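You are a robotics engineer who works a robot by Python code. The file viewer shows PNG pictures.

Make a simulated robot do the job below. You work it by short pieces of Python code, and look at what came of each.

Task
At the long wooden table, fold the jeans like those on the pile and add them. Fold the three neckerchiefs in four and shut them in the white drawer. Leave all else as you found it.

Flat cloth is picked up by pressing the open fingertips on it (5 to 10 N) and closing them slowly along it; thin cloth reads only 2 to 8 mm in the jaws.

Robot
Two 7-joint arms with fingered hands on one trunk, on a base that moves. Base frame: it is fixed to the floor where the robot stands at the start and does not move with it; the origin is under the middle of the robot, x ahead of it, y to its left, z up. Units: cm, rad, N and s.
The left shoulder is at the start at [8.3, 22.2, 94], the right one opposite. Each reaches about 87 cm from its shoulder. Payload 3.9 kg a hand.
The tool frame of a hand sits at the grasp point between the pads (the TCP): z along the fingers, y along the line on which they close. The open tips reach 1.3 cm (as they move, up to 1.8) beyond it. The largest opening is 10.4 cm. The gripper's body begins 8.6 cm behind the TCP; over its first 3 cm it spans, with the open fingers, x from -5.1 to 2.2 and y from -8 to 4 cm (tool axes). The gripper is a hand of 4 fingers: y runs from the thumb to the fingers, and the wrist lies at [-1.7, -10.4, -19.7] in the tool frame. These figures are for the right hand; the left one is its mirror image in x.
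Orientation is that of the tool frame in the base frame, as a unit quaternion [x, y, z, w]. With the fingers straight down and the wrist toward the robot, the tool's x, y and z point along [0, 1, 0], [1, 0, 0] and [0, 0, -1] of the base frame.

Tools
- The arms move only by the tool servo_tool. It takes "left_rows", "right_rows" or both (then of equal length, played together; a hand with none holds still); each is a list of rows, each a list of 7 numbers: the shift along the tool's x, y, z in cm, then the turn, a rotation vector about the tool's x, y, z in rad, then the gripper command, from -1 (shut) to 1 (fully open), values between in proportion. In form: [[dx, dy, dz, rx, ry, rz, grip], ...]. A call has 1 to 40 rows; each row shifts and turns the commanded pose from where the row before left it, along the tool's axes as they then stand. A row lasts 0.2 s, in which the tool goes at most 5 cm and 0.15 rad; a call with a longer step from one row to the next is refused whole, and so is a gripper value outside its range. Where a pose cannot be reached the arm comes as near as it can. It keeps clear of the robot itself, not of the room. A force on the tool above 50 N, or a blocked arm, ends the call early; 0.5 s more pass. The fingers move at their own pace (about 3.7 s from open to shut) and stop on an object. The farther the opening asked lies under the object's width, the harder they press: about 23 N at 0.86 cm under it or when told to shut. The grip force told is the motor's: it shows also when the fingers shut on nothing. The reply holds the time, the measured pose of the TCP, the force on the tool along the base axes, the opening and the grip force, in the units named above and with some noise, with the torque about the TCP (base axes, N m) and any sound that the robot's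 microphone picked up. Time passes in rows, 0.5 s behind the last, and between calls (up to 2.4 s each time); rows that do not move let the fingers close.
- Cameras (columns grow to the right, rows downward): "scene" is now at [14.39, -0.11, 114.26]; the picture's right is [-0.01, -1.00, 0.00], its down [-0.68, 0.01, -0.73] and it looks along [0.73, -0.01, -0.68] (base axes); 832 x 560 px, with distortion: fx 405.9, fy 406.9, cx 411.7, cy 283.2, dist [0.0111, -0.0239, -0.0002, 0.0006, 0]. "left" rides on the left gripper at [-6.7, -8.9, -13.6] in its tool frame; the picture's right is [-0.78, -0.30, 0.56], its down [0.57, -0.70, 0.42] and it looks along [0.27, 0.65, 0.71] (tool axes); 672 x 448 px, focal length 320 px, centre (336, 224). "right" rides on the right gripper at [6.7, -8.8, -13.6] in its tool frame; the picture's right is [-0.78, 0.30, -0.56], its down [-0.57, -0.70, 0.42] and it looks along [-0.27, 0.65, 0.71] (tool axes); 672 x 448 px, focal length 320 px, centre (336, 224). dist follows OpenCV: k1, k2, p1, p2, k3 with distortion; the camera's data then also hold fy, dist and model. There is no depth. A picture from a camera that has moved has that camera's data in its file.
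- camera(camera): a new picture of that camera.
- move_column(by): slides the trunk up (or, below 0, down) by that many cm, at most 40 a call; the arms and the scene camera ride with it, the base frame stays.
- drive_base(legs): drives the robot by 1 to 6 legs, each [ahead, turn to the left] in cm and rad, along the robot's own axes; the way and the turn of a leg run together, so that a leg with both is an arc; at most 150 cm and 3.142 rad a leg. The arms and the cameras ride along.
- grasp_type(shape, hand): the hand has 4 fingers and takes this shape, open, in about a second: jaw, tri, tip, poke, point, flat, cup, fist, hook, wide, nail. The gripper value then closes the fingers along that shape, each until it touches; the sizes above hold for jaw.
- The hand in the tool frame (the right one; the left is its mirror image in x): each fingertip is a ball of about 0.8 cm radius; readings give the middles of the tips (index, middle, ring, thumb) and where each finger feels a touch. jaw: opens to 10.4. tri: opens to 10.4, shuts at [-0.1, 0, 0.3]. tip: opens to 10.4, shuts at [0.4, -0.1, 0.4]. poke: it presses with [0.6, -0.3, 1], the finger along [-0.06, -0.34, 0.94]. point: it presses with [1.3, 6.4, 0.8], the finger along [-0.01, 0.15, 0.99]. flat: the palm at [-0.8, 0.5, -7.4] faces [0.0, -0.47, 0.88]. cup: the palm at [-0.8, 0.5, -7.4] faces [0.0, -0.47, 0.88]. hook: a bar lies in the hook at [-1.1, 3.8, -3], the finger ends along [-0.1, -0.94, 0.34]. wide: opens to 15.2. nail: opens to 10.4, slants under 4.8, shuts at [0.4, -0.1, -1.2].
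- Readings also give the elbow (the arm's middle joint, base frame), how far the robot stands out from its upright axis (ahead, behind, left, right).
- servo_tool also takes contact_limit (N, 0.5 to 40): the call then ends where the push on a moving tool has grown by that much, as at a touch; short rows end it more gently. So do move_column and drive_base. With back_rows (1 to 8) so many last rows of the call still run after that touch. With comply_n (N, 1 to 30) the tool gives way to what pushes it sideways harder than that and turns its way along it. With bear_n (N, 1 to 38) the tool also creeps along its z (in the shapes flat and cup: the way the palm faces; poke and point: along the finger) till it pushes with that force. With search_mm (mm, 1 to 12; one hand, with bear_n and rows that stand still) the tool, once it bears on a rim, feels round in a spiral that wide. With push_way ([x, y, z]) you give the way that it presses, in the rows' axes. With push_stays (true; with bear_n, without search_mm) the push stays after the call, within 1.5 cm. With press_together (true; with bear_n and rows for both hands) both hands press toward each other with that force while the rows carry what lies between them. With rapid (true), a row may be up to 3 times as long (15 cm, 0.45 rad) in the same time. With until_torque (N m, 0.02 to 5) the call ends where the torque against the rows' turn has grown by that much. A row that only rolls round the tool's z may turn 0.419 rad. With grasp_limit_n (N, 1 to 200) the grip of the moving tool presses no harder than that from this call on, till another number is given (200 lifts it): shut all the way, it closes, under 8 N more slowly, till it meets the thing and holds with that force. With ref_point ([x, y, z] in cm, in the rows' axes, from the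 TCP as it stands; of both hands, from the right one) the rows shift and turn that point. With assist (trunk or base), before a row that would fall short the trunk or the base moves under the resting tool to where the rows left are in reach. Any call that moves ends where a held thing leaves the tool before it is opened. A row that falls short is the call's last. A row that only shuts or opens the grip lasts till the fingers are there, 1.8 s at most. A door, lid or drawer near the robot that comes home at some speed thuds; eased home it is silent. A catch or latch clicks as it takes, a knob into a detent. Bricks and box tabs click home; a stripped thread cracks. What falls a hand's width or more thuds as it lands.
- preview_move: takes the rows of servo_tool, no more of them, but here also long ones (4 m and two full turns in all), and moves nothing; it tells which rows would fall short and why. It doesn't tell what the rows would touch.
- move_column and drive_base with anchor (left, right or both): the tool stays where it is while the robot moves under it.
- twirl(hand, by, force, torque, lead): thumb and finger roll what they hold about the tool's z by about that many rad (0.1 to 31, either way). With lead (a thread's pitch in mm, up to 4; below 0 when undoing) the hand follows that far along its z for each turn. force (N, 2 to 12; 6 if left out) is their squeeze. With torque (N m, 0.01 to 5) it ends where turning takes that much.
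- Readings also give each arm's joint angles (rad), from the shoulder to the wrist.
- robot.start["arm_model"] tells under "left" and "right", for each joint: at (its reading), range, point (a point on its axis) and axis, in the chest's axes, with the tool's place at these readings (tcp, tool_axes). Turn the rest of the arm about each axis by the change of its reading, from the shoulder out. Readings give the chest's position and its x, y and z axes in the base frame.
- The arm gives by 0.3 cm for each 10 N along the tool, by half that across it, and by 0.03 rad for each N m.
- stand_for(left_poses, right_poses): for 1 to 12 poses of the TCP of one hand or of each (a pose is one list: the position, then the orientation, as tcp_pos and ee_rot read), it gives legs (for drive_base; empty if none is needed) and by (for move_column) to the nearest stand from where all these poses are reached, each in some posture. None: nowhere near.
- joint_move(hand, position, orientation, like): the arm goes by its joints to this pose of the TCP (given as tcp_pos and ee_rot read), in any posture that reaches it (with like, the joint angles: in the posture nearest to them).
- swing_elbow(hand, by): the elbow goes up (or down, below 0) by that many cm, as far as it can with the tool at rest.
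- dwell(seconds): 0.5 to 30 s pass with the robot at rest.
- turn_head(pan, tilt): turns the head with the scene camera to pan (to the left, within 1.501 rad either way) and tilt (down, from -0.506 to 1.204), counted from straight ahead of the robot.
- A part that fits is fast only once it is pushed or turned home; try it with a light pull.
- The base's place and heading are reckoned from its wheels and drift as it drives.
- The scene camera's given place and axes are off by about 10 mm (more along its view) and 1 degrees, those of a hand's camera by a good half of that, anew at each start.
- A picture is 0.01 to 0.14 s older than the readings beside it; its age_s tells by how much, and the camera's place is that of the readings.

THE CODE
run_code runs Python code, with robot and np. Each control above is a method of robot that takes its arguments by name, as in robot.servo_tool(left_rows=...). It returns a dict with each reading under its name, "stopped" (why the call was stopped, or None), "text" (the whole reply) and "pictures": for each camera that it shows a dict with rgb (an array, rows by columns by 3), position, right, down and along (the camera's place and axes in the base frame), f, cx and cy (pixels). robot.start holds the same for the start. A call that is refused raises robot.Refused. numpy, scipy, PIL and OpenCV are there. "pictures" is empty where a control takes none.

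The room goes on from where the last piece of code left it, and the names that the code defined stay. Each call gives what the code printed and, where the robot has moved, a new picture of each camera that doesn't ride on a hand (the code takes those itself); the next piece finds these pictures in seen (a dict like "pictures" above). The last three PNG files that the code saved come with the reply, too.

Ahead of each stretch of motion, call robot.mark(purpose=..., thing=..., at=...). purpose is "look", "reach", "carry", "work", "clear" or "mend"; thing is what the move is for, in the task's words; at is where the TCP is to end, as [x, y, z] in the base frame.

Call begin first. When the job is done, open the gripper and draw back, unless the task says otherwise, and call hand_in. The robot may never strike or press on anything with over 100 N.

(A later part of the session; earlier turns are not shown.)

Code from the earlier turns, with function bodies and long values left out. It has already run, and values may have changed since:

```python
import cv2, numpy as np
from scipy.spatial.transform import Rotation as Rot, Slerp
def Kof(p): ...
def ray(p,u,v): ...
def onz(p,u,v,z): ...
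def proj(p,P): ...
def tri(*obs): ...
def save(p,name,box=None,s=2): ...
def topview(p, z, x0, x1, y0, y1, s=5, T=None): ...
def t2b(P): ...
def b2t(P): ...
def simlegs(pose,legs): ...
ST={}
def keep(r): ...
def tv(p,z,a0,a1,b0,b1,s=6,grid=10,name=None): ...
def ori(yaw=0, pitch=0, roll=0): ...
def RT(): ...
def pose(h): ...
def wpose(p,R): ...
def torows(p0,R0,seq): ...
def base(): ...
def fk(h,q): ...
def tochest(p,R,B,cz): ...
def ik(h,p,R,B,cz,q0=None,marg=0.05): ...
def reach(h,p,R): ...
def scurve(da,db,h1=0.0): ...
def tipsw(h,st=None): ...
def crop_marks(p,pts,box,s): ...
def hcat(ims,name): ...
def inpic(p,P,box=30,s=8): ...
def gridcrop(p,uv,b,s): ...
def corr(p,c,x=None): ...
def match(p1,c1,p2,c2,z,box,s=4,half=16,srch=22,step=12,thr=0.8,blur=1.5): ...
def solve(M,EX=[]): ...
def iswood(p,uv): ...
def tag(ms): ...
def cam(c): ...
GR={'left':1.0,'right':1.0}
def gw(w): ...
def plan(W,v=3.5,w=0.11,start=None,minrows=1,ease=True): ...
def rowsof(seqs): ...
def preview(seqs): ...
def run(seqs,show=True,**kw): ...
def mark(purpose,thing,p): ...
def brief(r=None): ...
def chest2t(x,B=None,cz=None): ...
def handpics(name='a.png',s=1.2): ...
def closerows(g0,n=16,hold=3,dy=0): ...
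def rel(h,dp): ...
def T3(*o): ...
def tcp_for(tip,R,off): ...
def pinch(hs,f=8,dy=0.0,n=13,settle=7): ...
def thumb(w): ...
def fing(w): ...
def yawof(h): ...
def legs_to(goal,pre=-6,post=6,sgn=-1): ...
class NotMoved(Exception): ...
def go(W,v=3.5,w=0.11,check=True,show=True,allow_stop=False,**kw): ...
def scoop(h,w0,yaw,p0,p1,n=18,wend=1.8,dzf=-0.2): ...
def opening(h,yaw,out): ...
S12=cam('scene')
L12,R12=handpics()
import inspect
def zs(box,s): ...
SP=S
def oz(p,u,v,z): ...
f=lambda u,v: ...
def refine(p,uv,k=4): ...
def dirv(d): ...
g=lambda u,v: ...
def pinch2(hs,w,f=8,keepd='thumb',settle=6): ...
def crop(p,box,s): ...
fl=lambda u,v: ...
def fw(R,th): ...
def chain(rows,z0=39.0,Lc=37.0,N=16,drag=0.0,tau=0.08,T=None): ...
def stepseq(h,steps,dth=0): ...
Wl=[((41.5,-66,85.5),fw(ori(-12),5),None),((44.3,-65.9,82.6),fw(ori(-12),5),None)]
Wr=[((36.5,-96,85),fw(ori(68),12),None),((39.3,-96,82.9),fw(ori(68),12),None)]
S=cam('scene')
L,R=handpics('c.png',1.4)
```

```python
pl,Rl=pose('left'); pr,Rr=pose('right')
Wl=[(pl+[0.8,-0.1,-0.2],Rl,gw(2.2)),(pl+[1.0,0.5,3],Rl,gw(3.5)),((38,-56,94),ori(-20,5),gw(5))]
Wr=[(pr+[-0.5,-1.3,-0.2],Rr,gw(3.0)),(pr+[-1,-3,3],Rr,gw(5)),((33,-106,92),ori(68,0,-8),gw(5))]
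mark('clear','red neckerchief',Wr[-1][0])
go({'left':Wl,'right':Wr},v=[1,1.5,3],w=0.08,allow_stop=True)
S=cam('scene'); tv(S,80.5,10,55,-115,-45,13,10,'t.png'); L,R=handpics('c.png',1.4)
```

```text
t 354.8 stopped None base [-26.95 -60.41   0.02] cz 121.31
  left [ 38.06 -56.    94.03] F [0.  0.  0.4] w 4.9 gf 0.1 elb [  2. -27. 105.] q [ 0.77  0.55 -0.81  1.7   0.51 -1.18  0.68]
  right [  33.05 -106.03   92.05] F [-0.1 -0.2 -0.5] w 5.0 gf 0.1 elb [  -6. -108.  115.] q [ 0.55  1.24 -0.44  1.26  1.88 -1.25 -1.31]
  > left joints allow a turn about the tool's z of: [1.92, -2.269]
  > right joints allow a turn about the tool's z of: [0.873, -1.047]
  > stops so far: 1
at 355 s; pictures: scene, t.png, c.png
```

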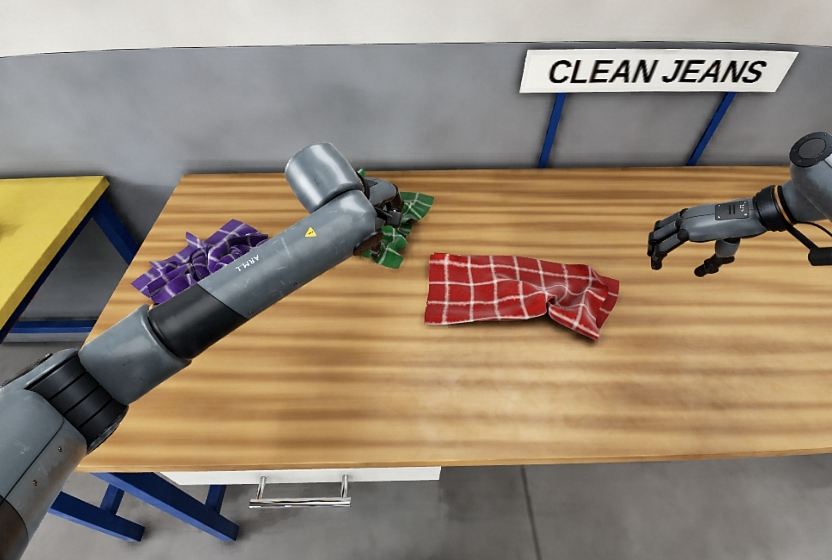

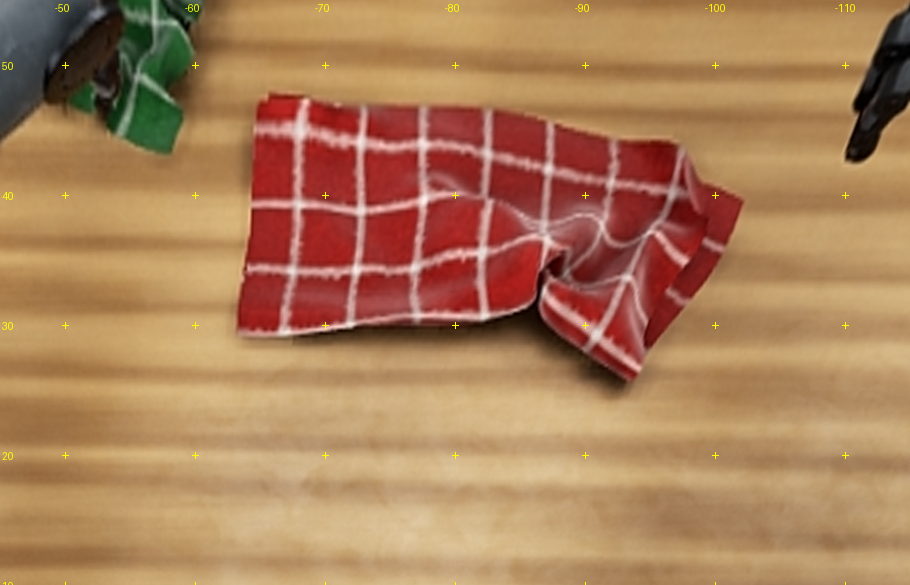

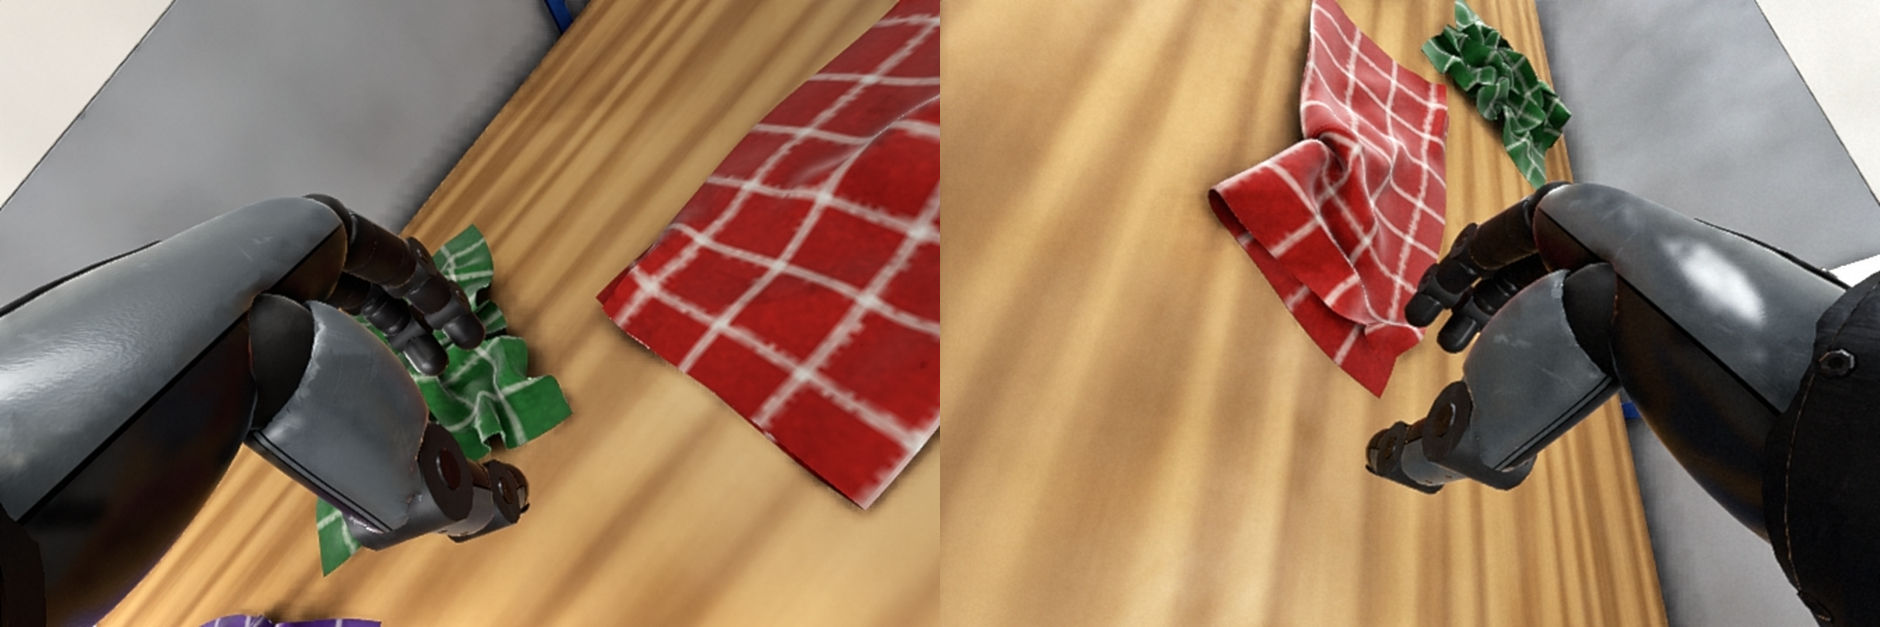

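```python
print(T3((S,*proj(S,t2b(np.array([25.8,-93.4,80.5])))[0]),(R,*f(1209,192))), oz(L,*g(864,510),80.3))
RL=ori(-70,-10); RR=ori(62,-10)
FL_=np.array([30.8,-67.5,0]); FR_=np.array([28.9,-93.3,0])
def at(F,z,R,w=5): return np.array([F[0],F[1],z])-R.apply(fing(w))
mark('mend','red neckerchief',at(FR_,81,RR))
go({'left':[(at(FL_+[1,2,0],87,RL),RL,None),(at(FL_,81.8,RL),RL,None)],'right':[(at(FR_+[1,-2,0],87,RR),RR,None),(at(FR_,82.2,RR),RR,None)]},v=[3,1.8])
print(b2t(tipsw('left')),b2t(tipsw('right')))
L,R=handpics('c.png',1.4)
```

```text
(array([ 25.26, -93.07,  81.15]), [0.1, 0.1]) [ 29.49 -63.18  80.3 ]
t 357.7 stopped None base [-26.95 -60.41   0.02] cz 121.32
  left [ 29.75 -64.5   82.67] F [-0.3  0.3 -0.1] w 4.92 gf 0.0 elb [  5. -32. 106.] q [ 0.89  0.4  -1.04  1.45  1.05 -1.11 -0.19]
  right [ 27.41 -96.15  83.01] F [ 0.1 -0.2 -0.3] w 5.0 gf 0.1 elb [  -8. -108.  113.] q [ 0.44  1.24 -0.64  1.64  1.61 -1.04 -0.79]
  > left joints allow a turn about the tool's z of: [0.873, -2.094]
  > right joints allow a turn about the tool's z of: [2.618, -2.443]
  > stops so far: 1
[[ 29.86 -67.74  81.72]
 [ 31.87 -67.09  81.75]
 [ 33.89 -66.51  82.08]
 [ 28.58 -61.26  82.94]] [[ 28.02 -92.86  82.04]
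 [ 29.88 -93.86  82.05]
 [ 31.75 -94.76  82.41]
 [ 25.81 -99.18  83.3 ]]
at 358 s; pictures: scene, c.png
```

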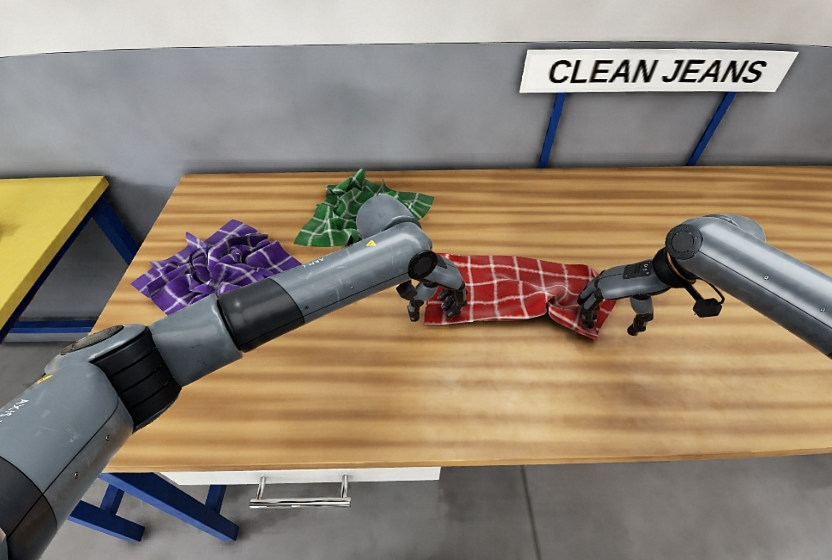

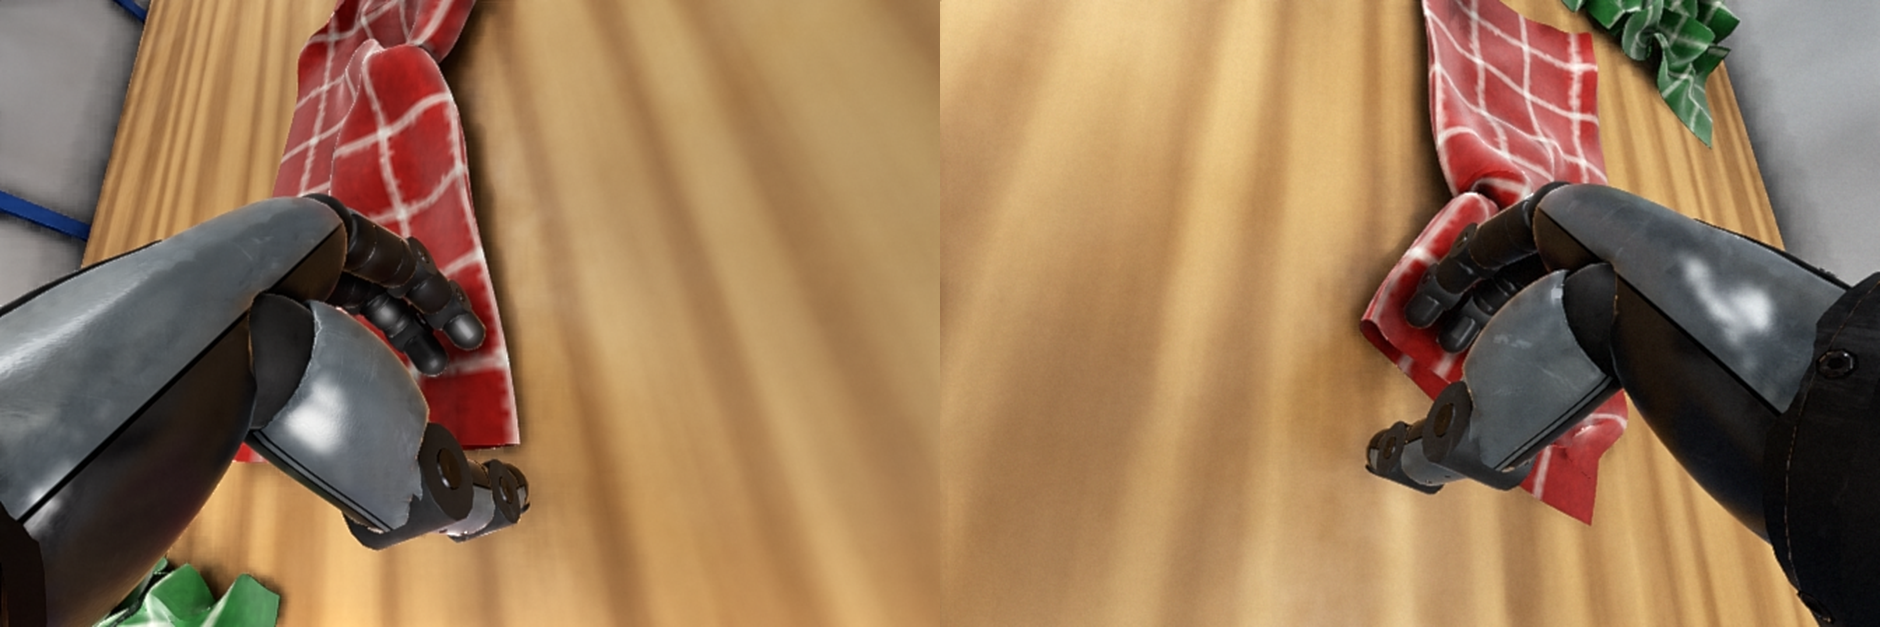

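```python
def dragseq(h,dF,dyaw=0,n=10,settle=6,tail=2,off=None):
    p,R0=pose(h); w=ST[h+'_gripper_width']; off=fing(w) if off is None else off; F=p+R0.apply(off); s=[(p,R0,GR[h])]*settle
    for i in range(1,n+1):
        t=i/n; Rr=Rot.from_euler('z',dyaw*t,degrees=True)*R0; s.append((F+np.array([dF[0],dF[1],0])*t-Rr.apply(off),Rr,GR[h]))
    return s+[s[-1]]*tail
seqs={'left':dragseq('left',(0,0)),'right':dragseq('right',(2.0,-6.5),22)}
print(preview(seqs))
mark('mend','red neckerchief',seqs['right'][-1][0]-[0,0,1.3])
run(seqs,bear_n=5)
print(b2t(tipsw('left')),b2t(tipsw('right')))
S=cam('scene'); tv(S,80.5,10,55,-115,-45,13,10,'t.png'); L,R=handpics('c.png',1.4)
```

```text
every row is in reach
t 361.8 stopped None base [-26.95 -60.41   0.02] cz 121.32
  left [ 29.6  -64.33  81.61] F [-0.2 -0.   5.2] w 4.95 gf 0.1 elb [  4. -32. 106.] q [ 0.88  0.4  -1.04  1.44  1.04 -1.09 -0.21]
  right [  30.37 -103.1    81.96] F [-0.6  0.5  2.7] w 5.03 gf 0.1 elb [  -2. -104.  112.] q [ 0.66  1.05 -0.66  1.11  1.72 -1.37 -1.48]
  > left_mean force: [-0.28, -0.14, 5.25]
  > right_mean force: [-0.75, 0.68, 2.74]
  > left joints allow a turn about the tool's z of: [0.873, -2.094]
  > right joints allow a turn about the tool's z of: [4.363, -0.698]
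  > stops so far: 1
[[ 29.76 -67.64  80.59]
 [ 31.72 -66.93  80.72]
 [ 33.74 -66.34  81.06]
 [ 28.43 -61.08  81.85]] [[  29.72  -99.95   81.06]
 [  31.79 -100.03   81.01]
 [  33.86 -100.17   81.36]
 [  30.04 -106.51   82.23]]
at 362 s; pictures: scene, t.png, c.png
```

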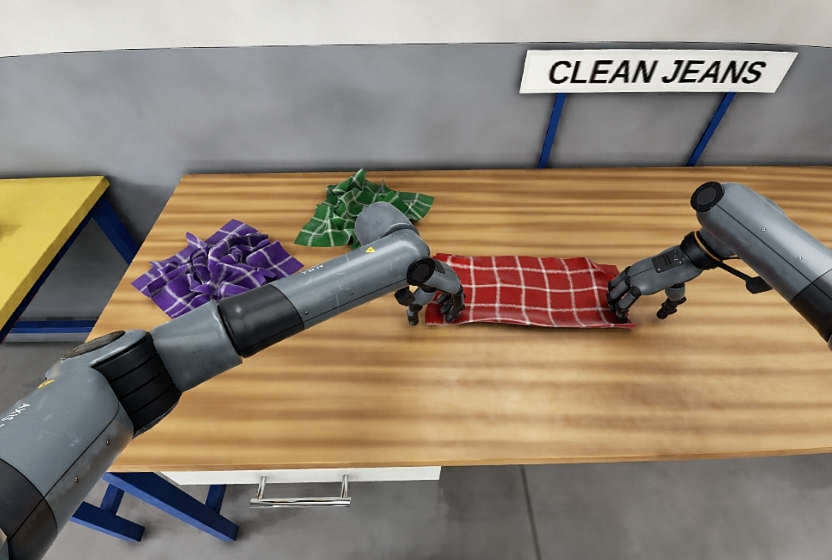

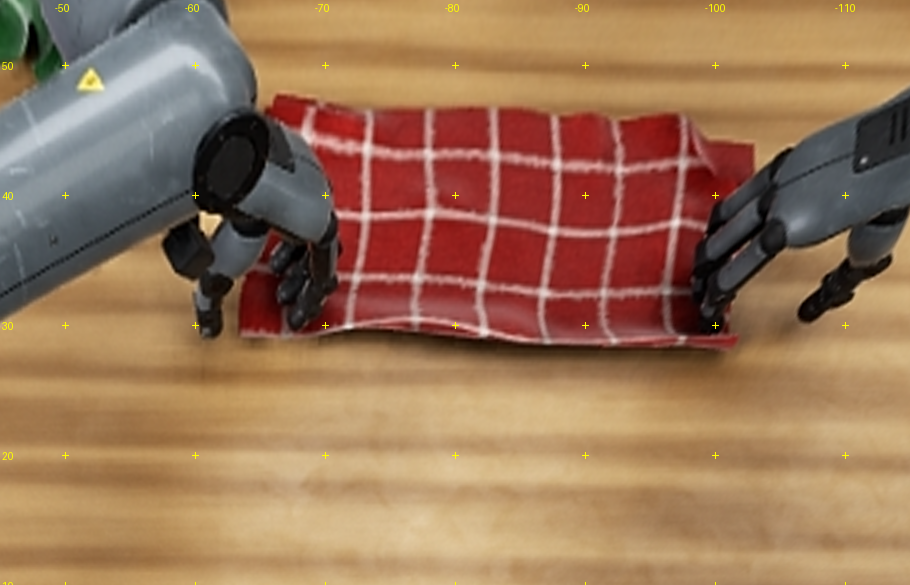

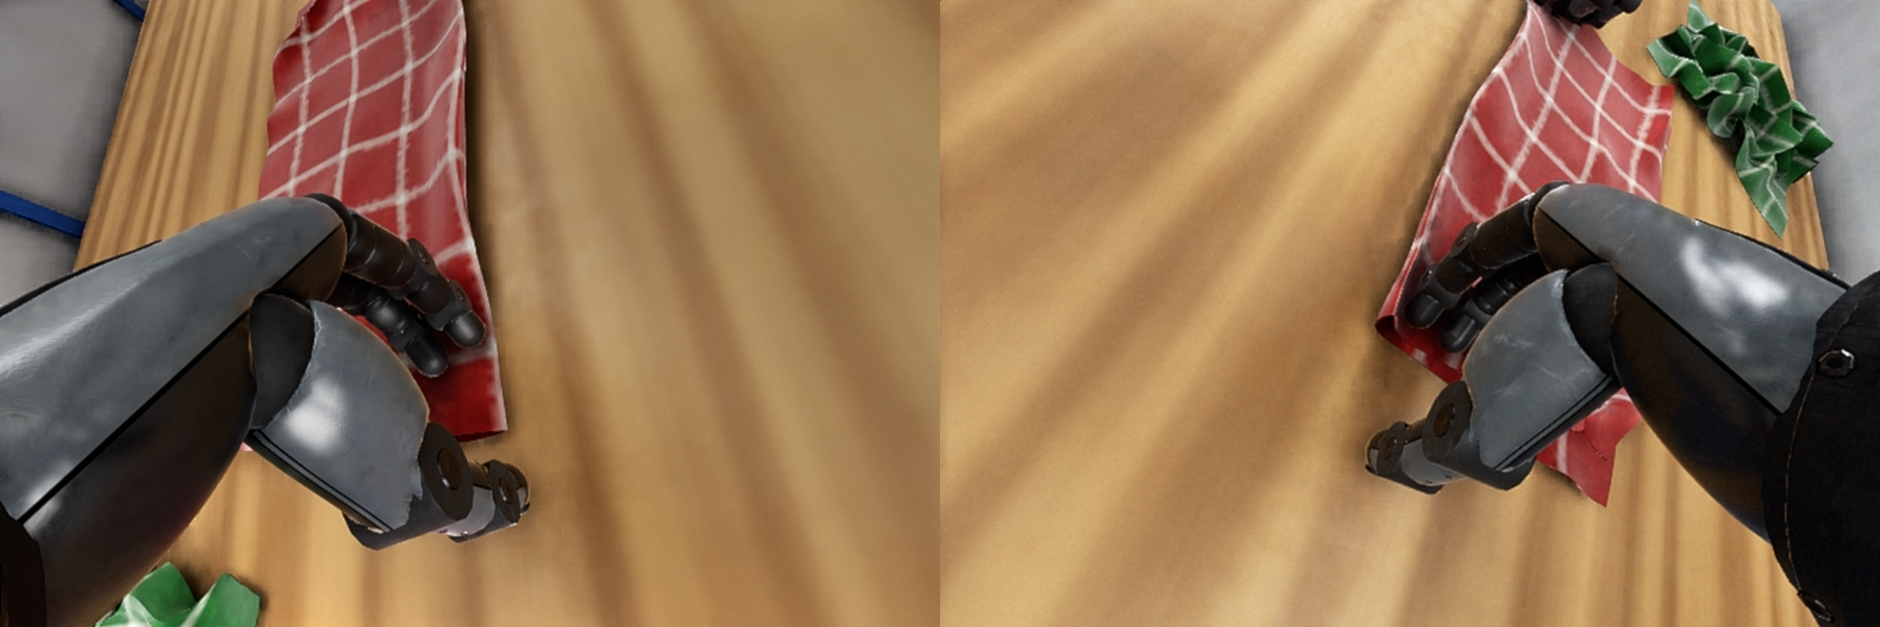

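```python
X,e=T3((L12,870/1.4,367/1.4),(R12,150/1.4,273/1.4)); print('deck mark',X,e)
zd=X[2]
print('column foot',oz(R12,101/1.4,136/1.4,zd),oz(R12,25/1.4,212/1.4,zd),'front',oz(R12,250/1.4,215/1.4,zd))
hcat([crop(R12,(0,0,300,260),3),crop(R12,(230,0,300,70),10)],'a.png')
save(S12,'s.png',(150,450,460,530),5)
save(L12,'b.png',(560,200,672,400),5)
```

```text
deck mark [-12.73 -72.6   26.53] [0.15, 0.15]
column foot [-33.83 -50.48  26.53] [-32.5  -71.76  26.53] front [ -5.08 -50.42  26.53]
at 362 s; pictures: a.png, s.png, b.png
```

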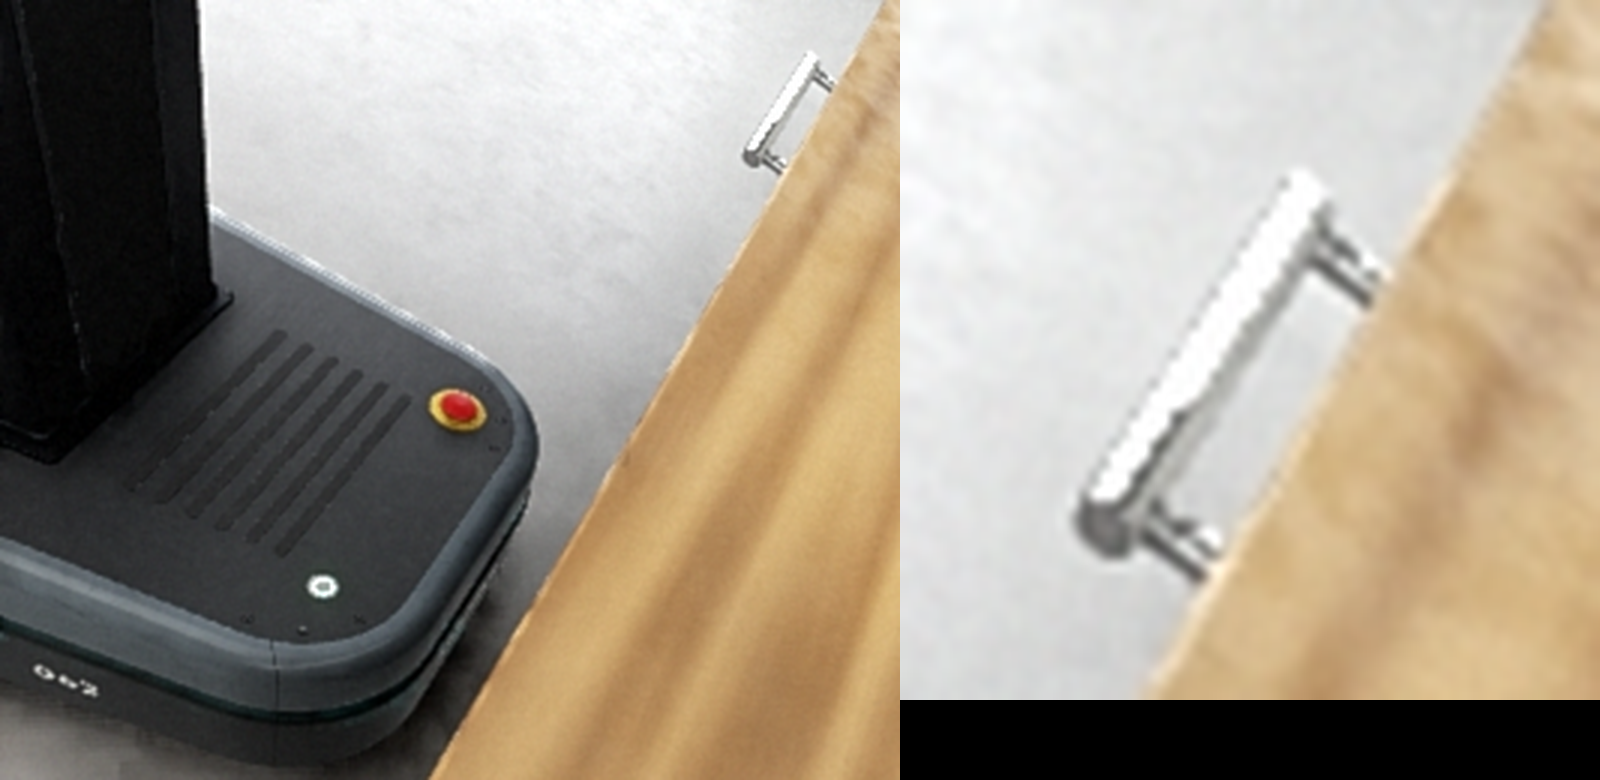

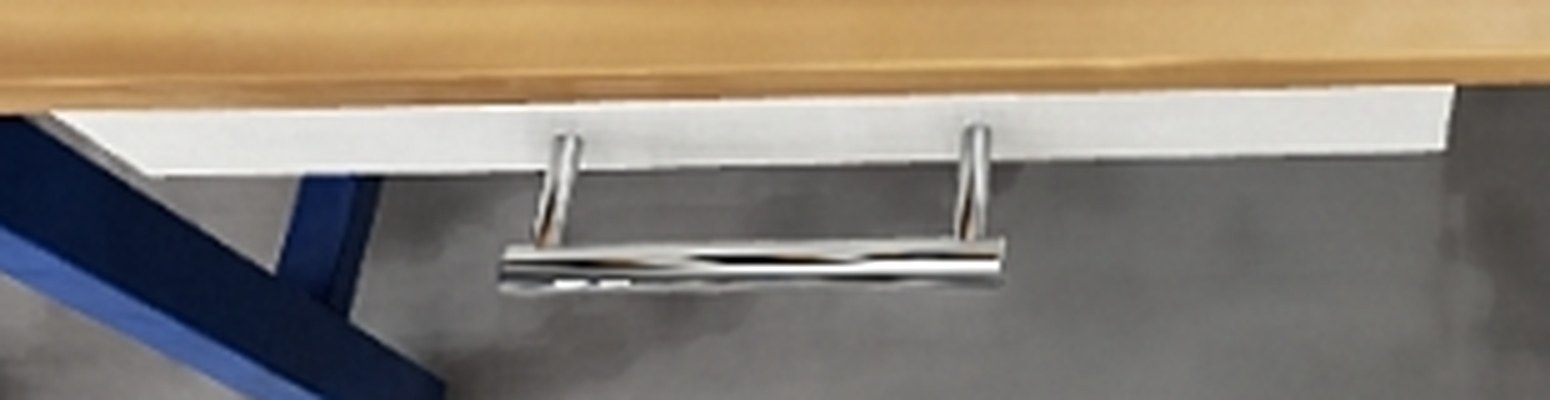

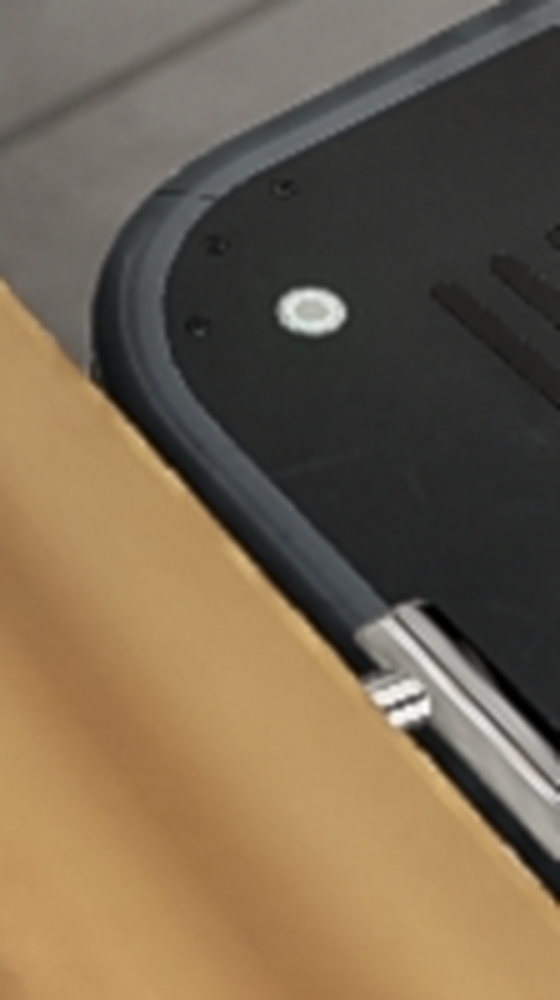

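```python
fr=zs((230,0),10); fs=zs((150,450),5)
HL=T3((R12,*fr(403,190)),(S12,*fs(503,272))); HR=T3((R12,*fr(205,527)),(S12,*fs(1003,262))); print(HL,HR)
hz=(HL[0][2]+HR[0][2])/2
print('posts base',oz(S12,*fs(568,140),hz),oz(S12,*fs(976,130),hz))
S2_=seen['scene']
P_=None
save(SP,'s.png',(120,160,450,345),5)
tv(SP,80.3,15,80,-75,0,15,5,'t.png')
```

```text
(array([  1.44, -35.41,  70.58]), [0.43, 0.43]) (array([  1.94, -51.12,  70.23]), [0.3, 0.3])
posts base [  5.84 -36.35  70.41] [  6.13 -49.78  70.41]
at 362 s; pictures: s.png, t.png
```

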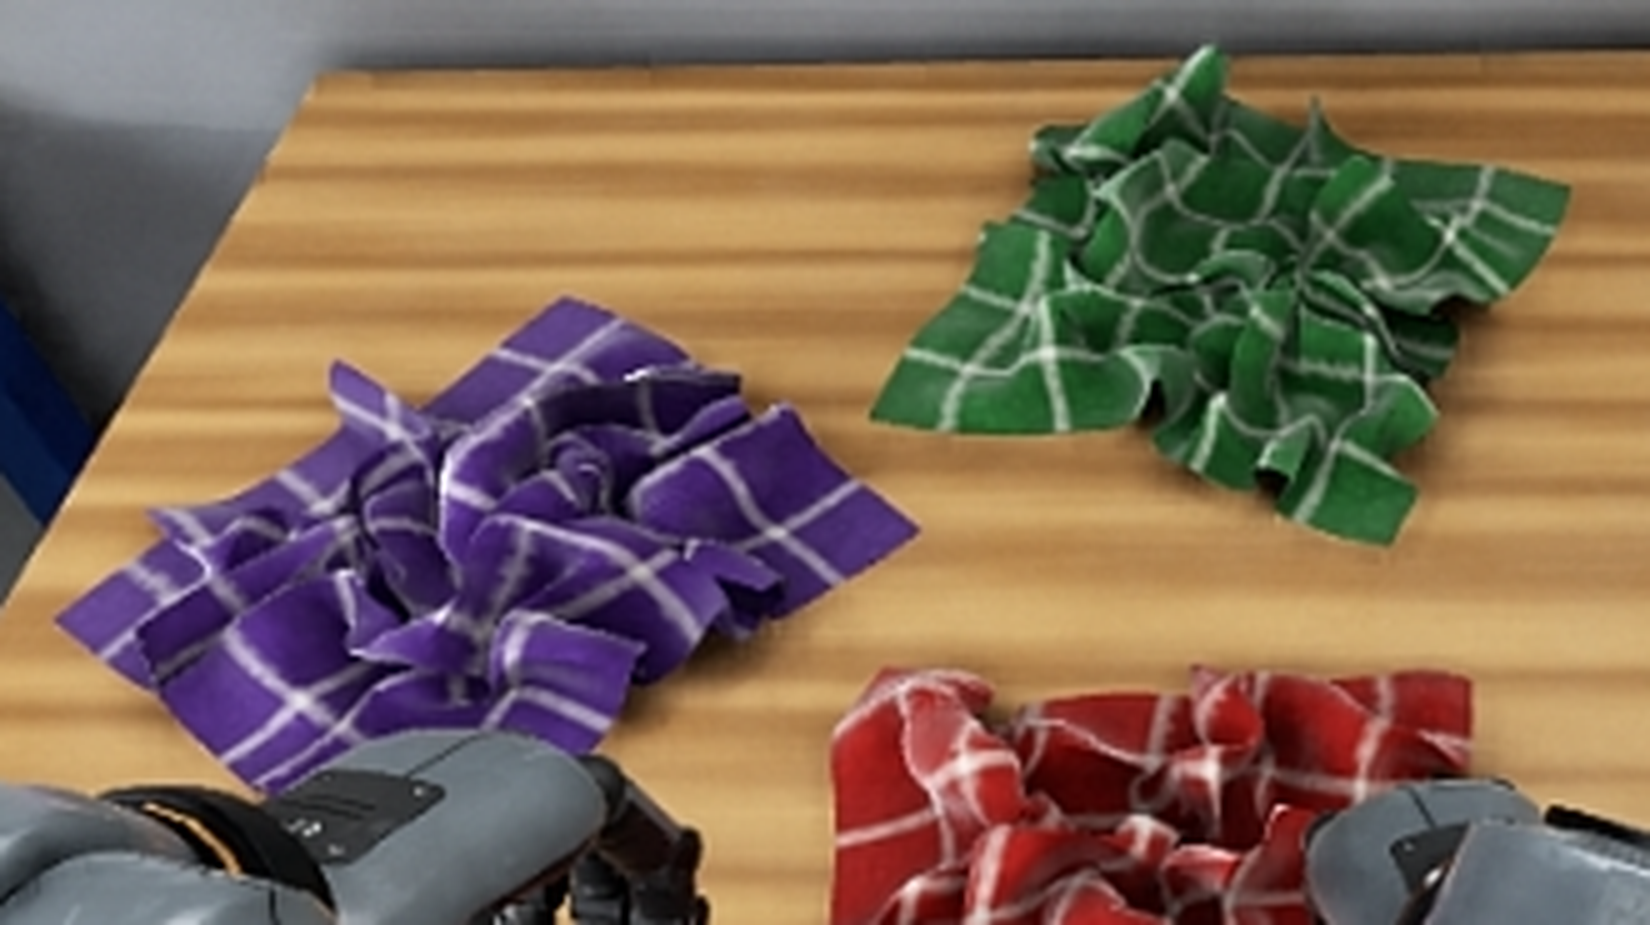

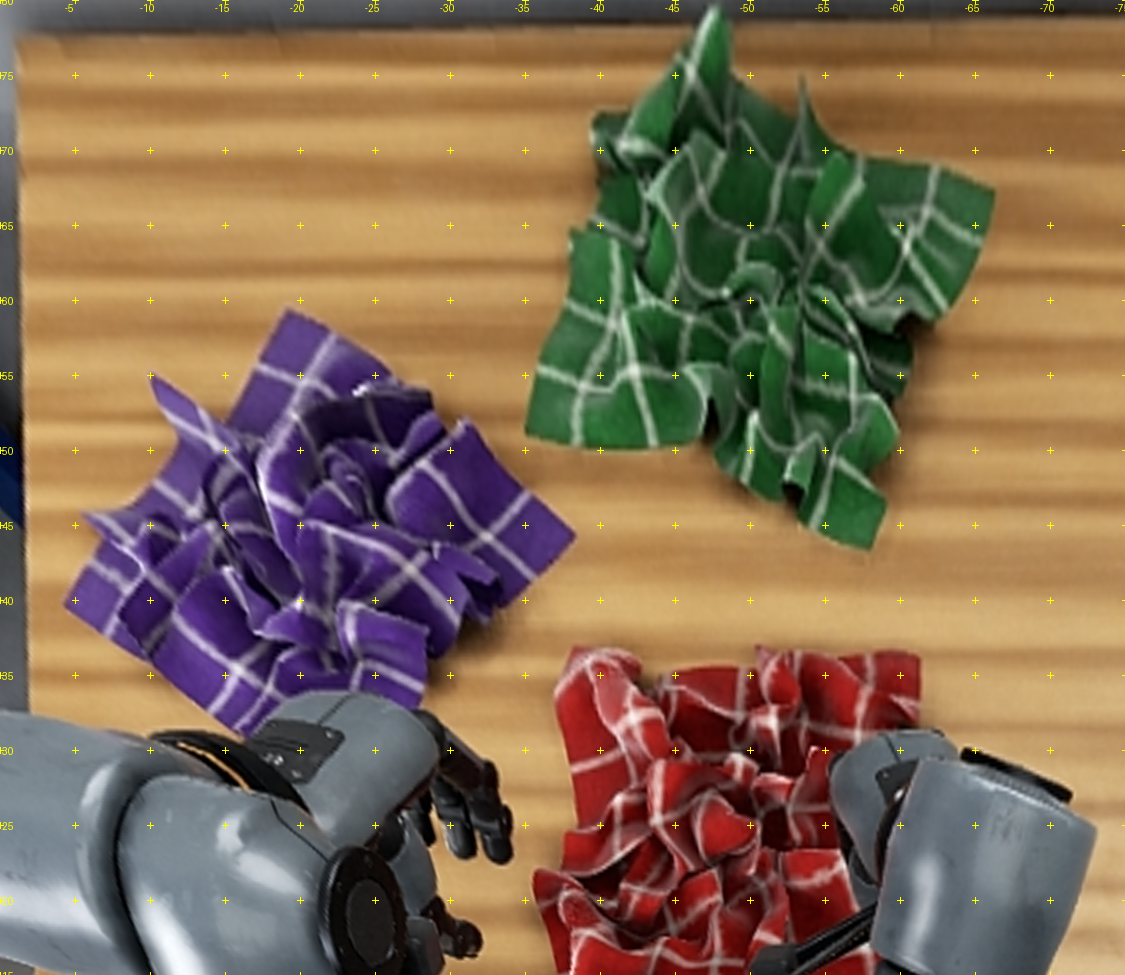

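```python
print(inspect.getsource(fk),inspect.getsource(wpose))
KP={'left':{'Enear':((4.5,-74,81),ori(-25,30)),'Emid':((20,-74,94),ori(-25,15)),'Efar':((38,-74,82.5),ori(-20,0)),'M':((30,-90,81),ori(-90,0)),
 'blade':((-7,-72,92),ori(-90,30)),'lay1':((-7,-27,70),ori(-90,5)),'lay2':((-7,-46,70),ori(-90,30)),'fetch':((51,-39,81.3),ori(-20,5)),'h0':((1.7,-43,70.4),ori(0,45)),'h1':((-25,-43,70.4),ori(0,45))},
 'right':{'Enear':((4.5,-105,81),ori(25,30)),'Emid':((20,-105,94),ori(25,15)),'Efar':((38,-105,82.5),ori(20,0)),'fetch':((44,-56,81.3),ori(30,5))}}
for h in KP:
    for k,(p,Ro) in KP[h].items():
        r=robot.stand_for(**{h+'_poses':[wpose(np.array(p,float),Ro)]})
        print(h,k,None if r is None else (r.get('legs'),r.get('by')))
```

```text
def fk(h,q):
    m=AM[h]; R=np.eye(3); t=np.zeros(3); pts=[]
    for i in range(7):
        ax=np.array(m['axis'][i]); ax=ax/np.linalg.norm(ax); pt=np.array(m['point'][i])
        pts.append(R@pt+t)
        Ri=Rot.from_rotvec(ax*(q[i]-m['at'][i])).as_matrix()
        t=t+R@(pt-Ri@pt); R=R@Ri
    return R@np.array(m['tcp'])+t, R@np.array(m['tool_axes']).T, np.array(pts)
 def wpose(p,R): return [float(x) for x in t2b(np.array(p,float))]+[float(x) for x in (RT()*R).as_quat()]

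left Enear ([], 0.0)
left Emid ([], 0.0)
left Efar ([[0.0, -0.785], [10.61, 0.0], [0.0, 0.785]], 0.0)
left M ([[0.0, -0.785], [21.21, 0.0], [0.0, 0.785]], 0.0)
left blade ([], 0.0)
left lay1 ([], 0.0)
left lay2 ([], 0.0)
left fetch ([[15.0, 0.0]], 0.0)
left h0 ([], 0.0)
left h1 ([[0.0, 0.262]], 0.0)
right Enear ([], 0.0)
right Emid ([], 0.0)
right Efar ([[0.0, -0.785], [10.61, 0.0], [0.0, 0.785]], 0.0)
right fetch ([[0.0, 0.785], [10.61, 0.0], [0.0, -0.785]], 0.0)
at 362 s; pictures: scene
```

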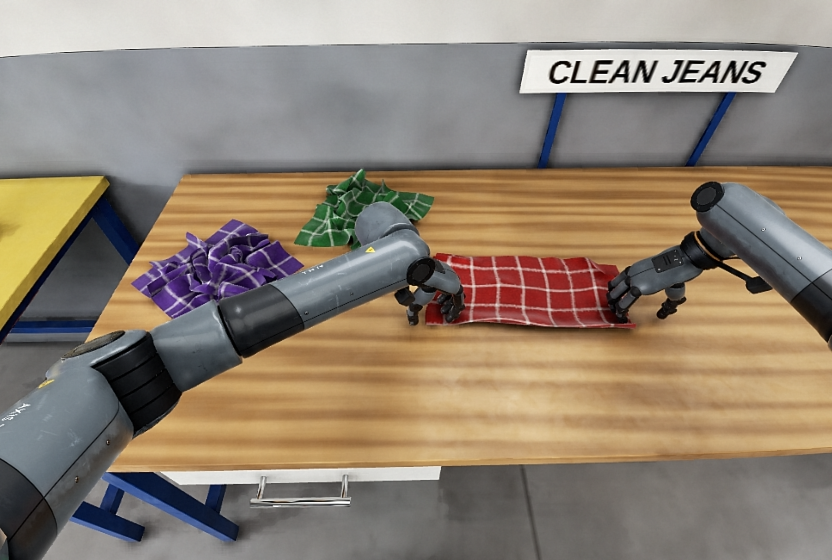

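```python
seqs={'left':dragseq('left',(-12.5,2.5),0,n=9,settle=2,tail=1),'right':dragseq('right',(-12,2.5),0,n=9,settle=2,tail=1)}
t=preview(seqs); print(t); assert 'fall short' not in t
mark('carry','red neckerchief',seqs['left'][-1][0])
run(seqs,bear_n=4)
RH=fw(ori(0,0,0),48)
for roll in (0,-15,15):
    Rr=ori(0,48,roll); print(roll,Rr.apply([1.7,-10.4,-19.7]).round(1))
S=cam('scene'); tv(S,80.5,0,45,-115,-45,13,10,'t.png')
```

```text
every row is in reach
t 364.7 stopped None base [-26.95 -60.41   0.02] cz 121.31
  left [ 17.07 -61.87  81.63] F [ 0.2 -0.1  2.6] w 4.95 gf 0.0 elb [ -2. -25. 103.] q [ 0.62  0.62 -1.09  1.98  0.82 -1.16  0.05]
  right [  18.6  -100.65   81.94] F [ 1.4 -0.5  5.3] w 5.0 gf 0.2 elb [ -13. -110.  116.] q [ 0.19  1.4  -0.5   1.74  1.82 -1.12 -1.3 ]
  > left joints allow a turn about the tool's z of: [3.316, -1.92]
  > right joints allow a turn about the tool's z of: [0.698, -2.443]
  > stops so far: 1
0 [-21.6   1.7   5.5]
-15 [-20.8   6.7   4.7]
15 [-21.4  -3.5   5.3]
at 365 s; pictures: scene, t.png
```

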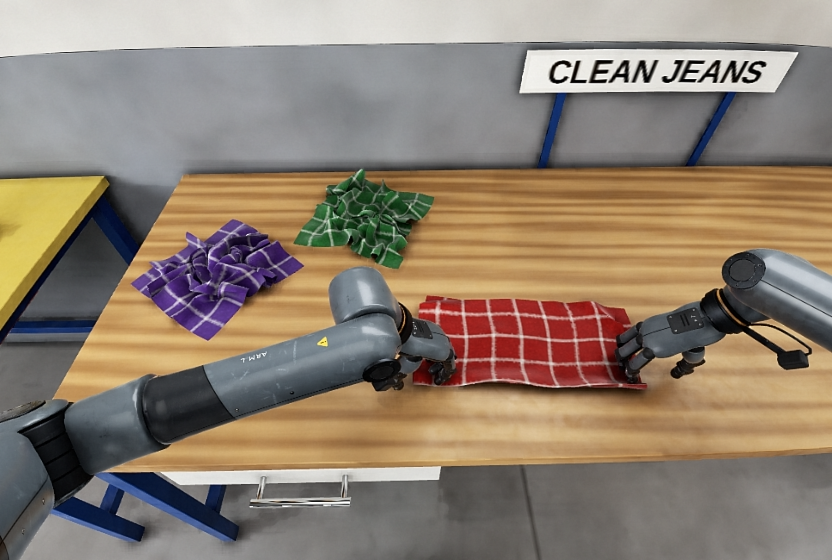

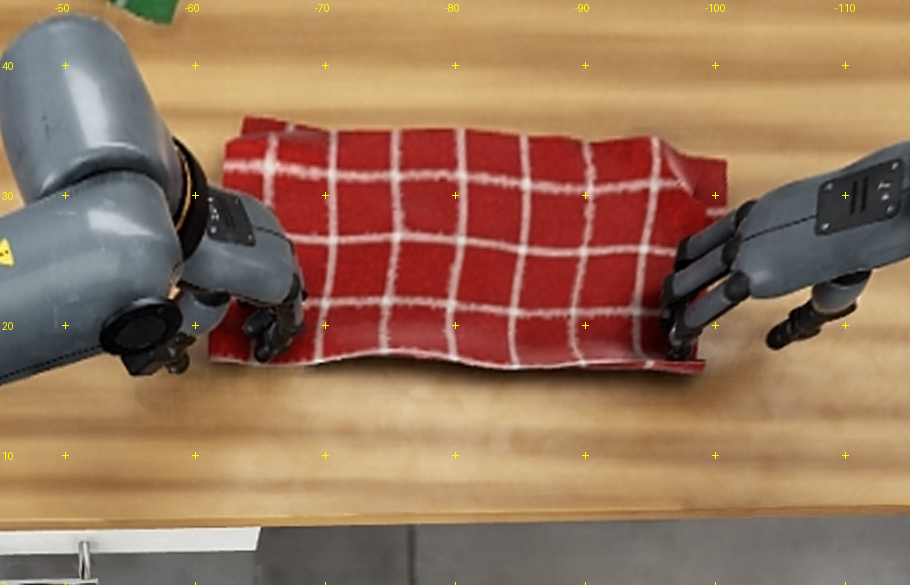

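```python
mark('mend','red neckerchief',(33,-104,85.5))
go({'right':[(rel('right',[1,-0.5,2.5]),None,None),((33,-104,85.5),ori(60,-5),None)]},v=[1.5,2.5])
L,R=handpics('c.png',1.4); S=cam('scene')
hcat([crop(R,(230,150,430,350),4.5),crop(S,(570,285,650,345),12)],'a.png')
```

```text
t 367.0 stopped None base [-26.95 -60.41   0.02] cz 121.3
  left [ 17.11 -61.87  81.65] F [-0.3  0.3  3.4] w 5.0 gf 0.1 elb [ -2. -25. 103.] q [ 0.62  0.62 -1.09  1.98  0.82 -1.16  0.05]
  right [  32.84 -103.98   85.2 ] F [-0.2 -0.  -0.3] w 5.08 gf 0.0 elb [  -4. -106.  112.] q [ 0.6   1.11 -0.54  1.17  1.73 -1.22 -1.1 ]
  > right joints allow a turn about the tool's z of: [3.665, -0.524]
  > stops so far: 1
at 367 s; pictures: scene, c.png, a.png
```

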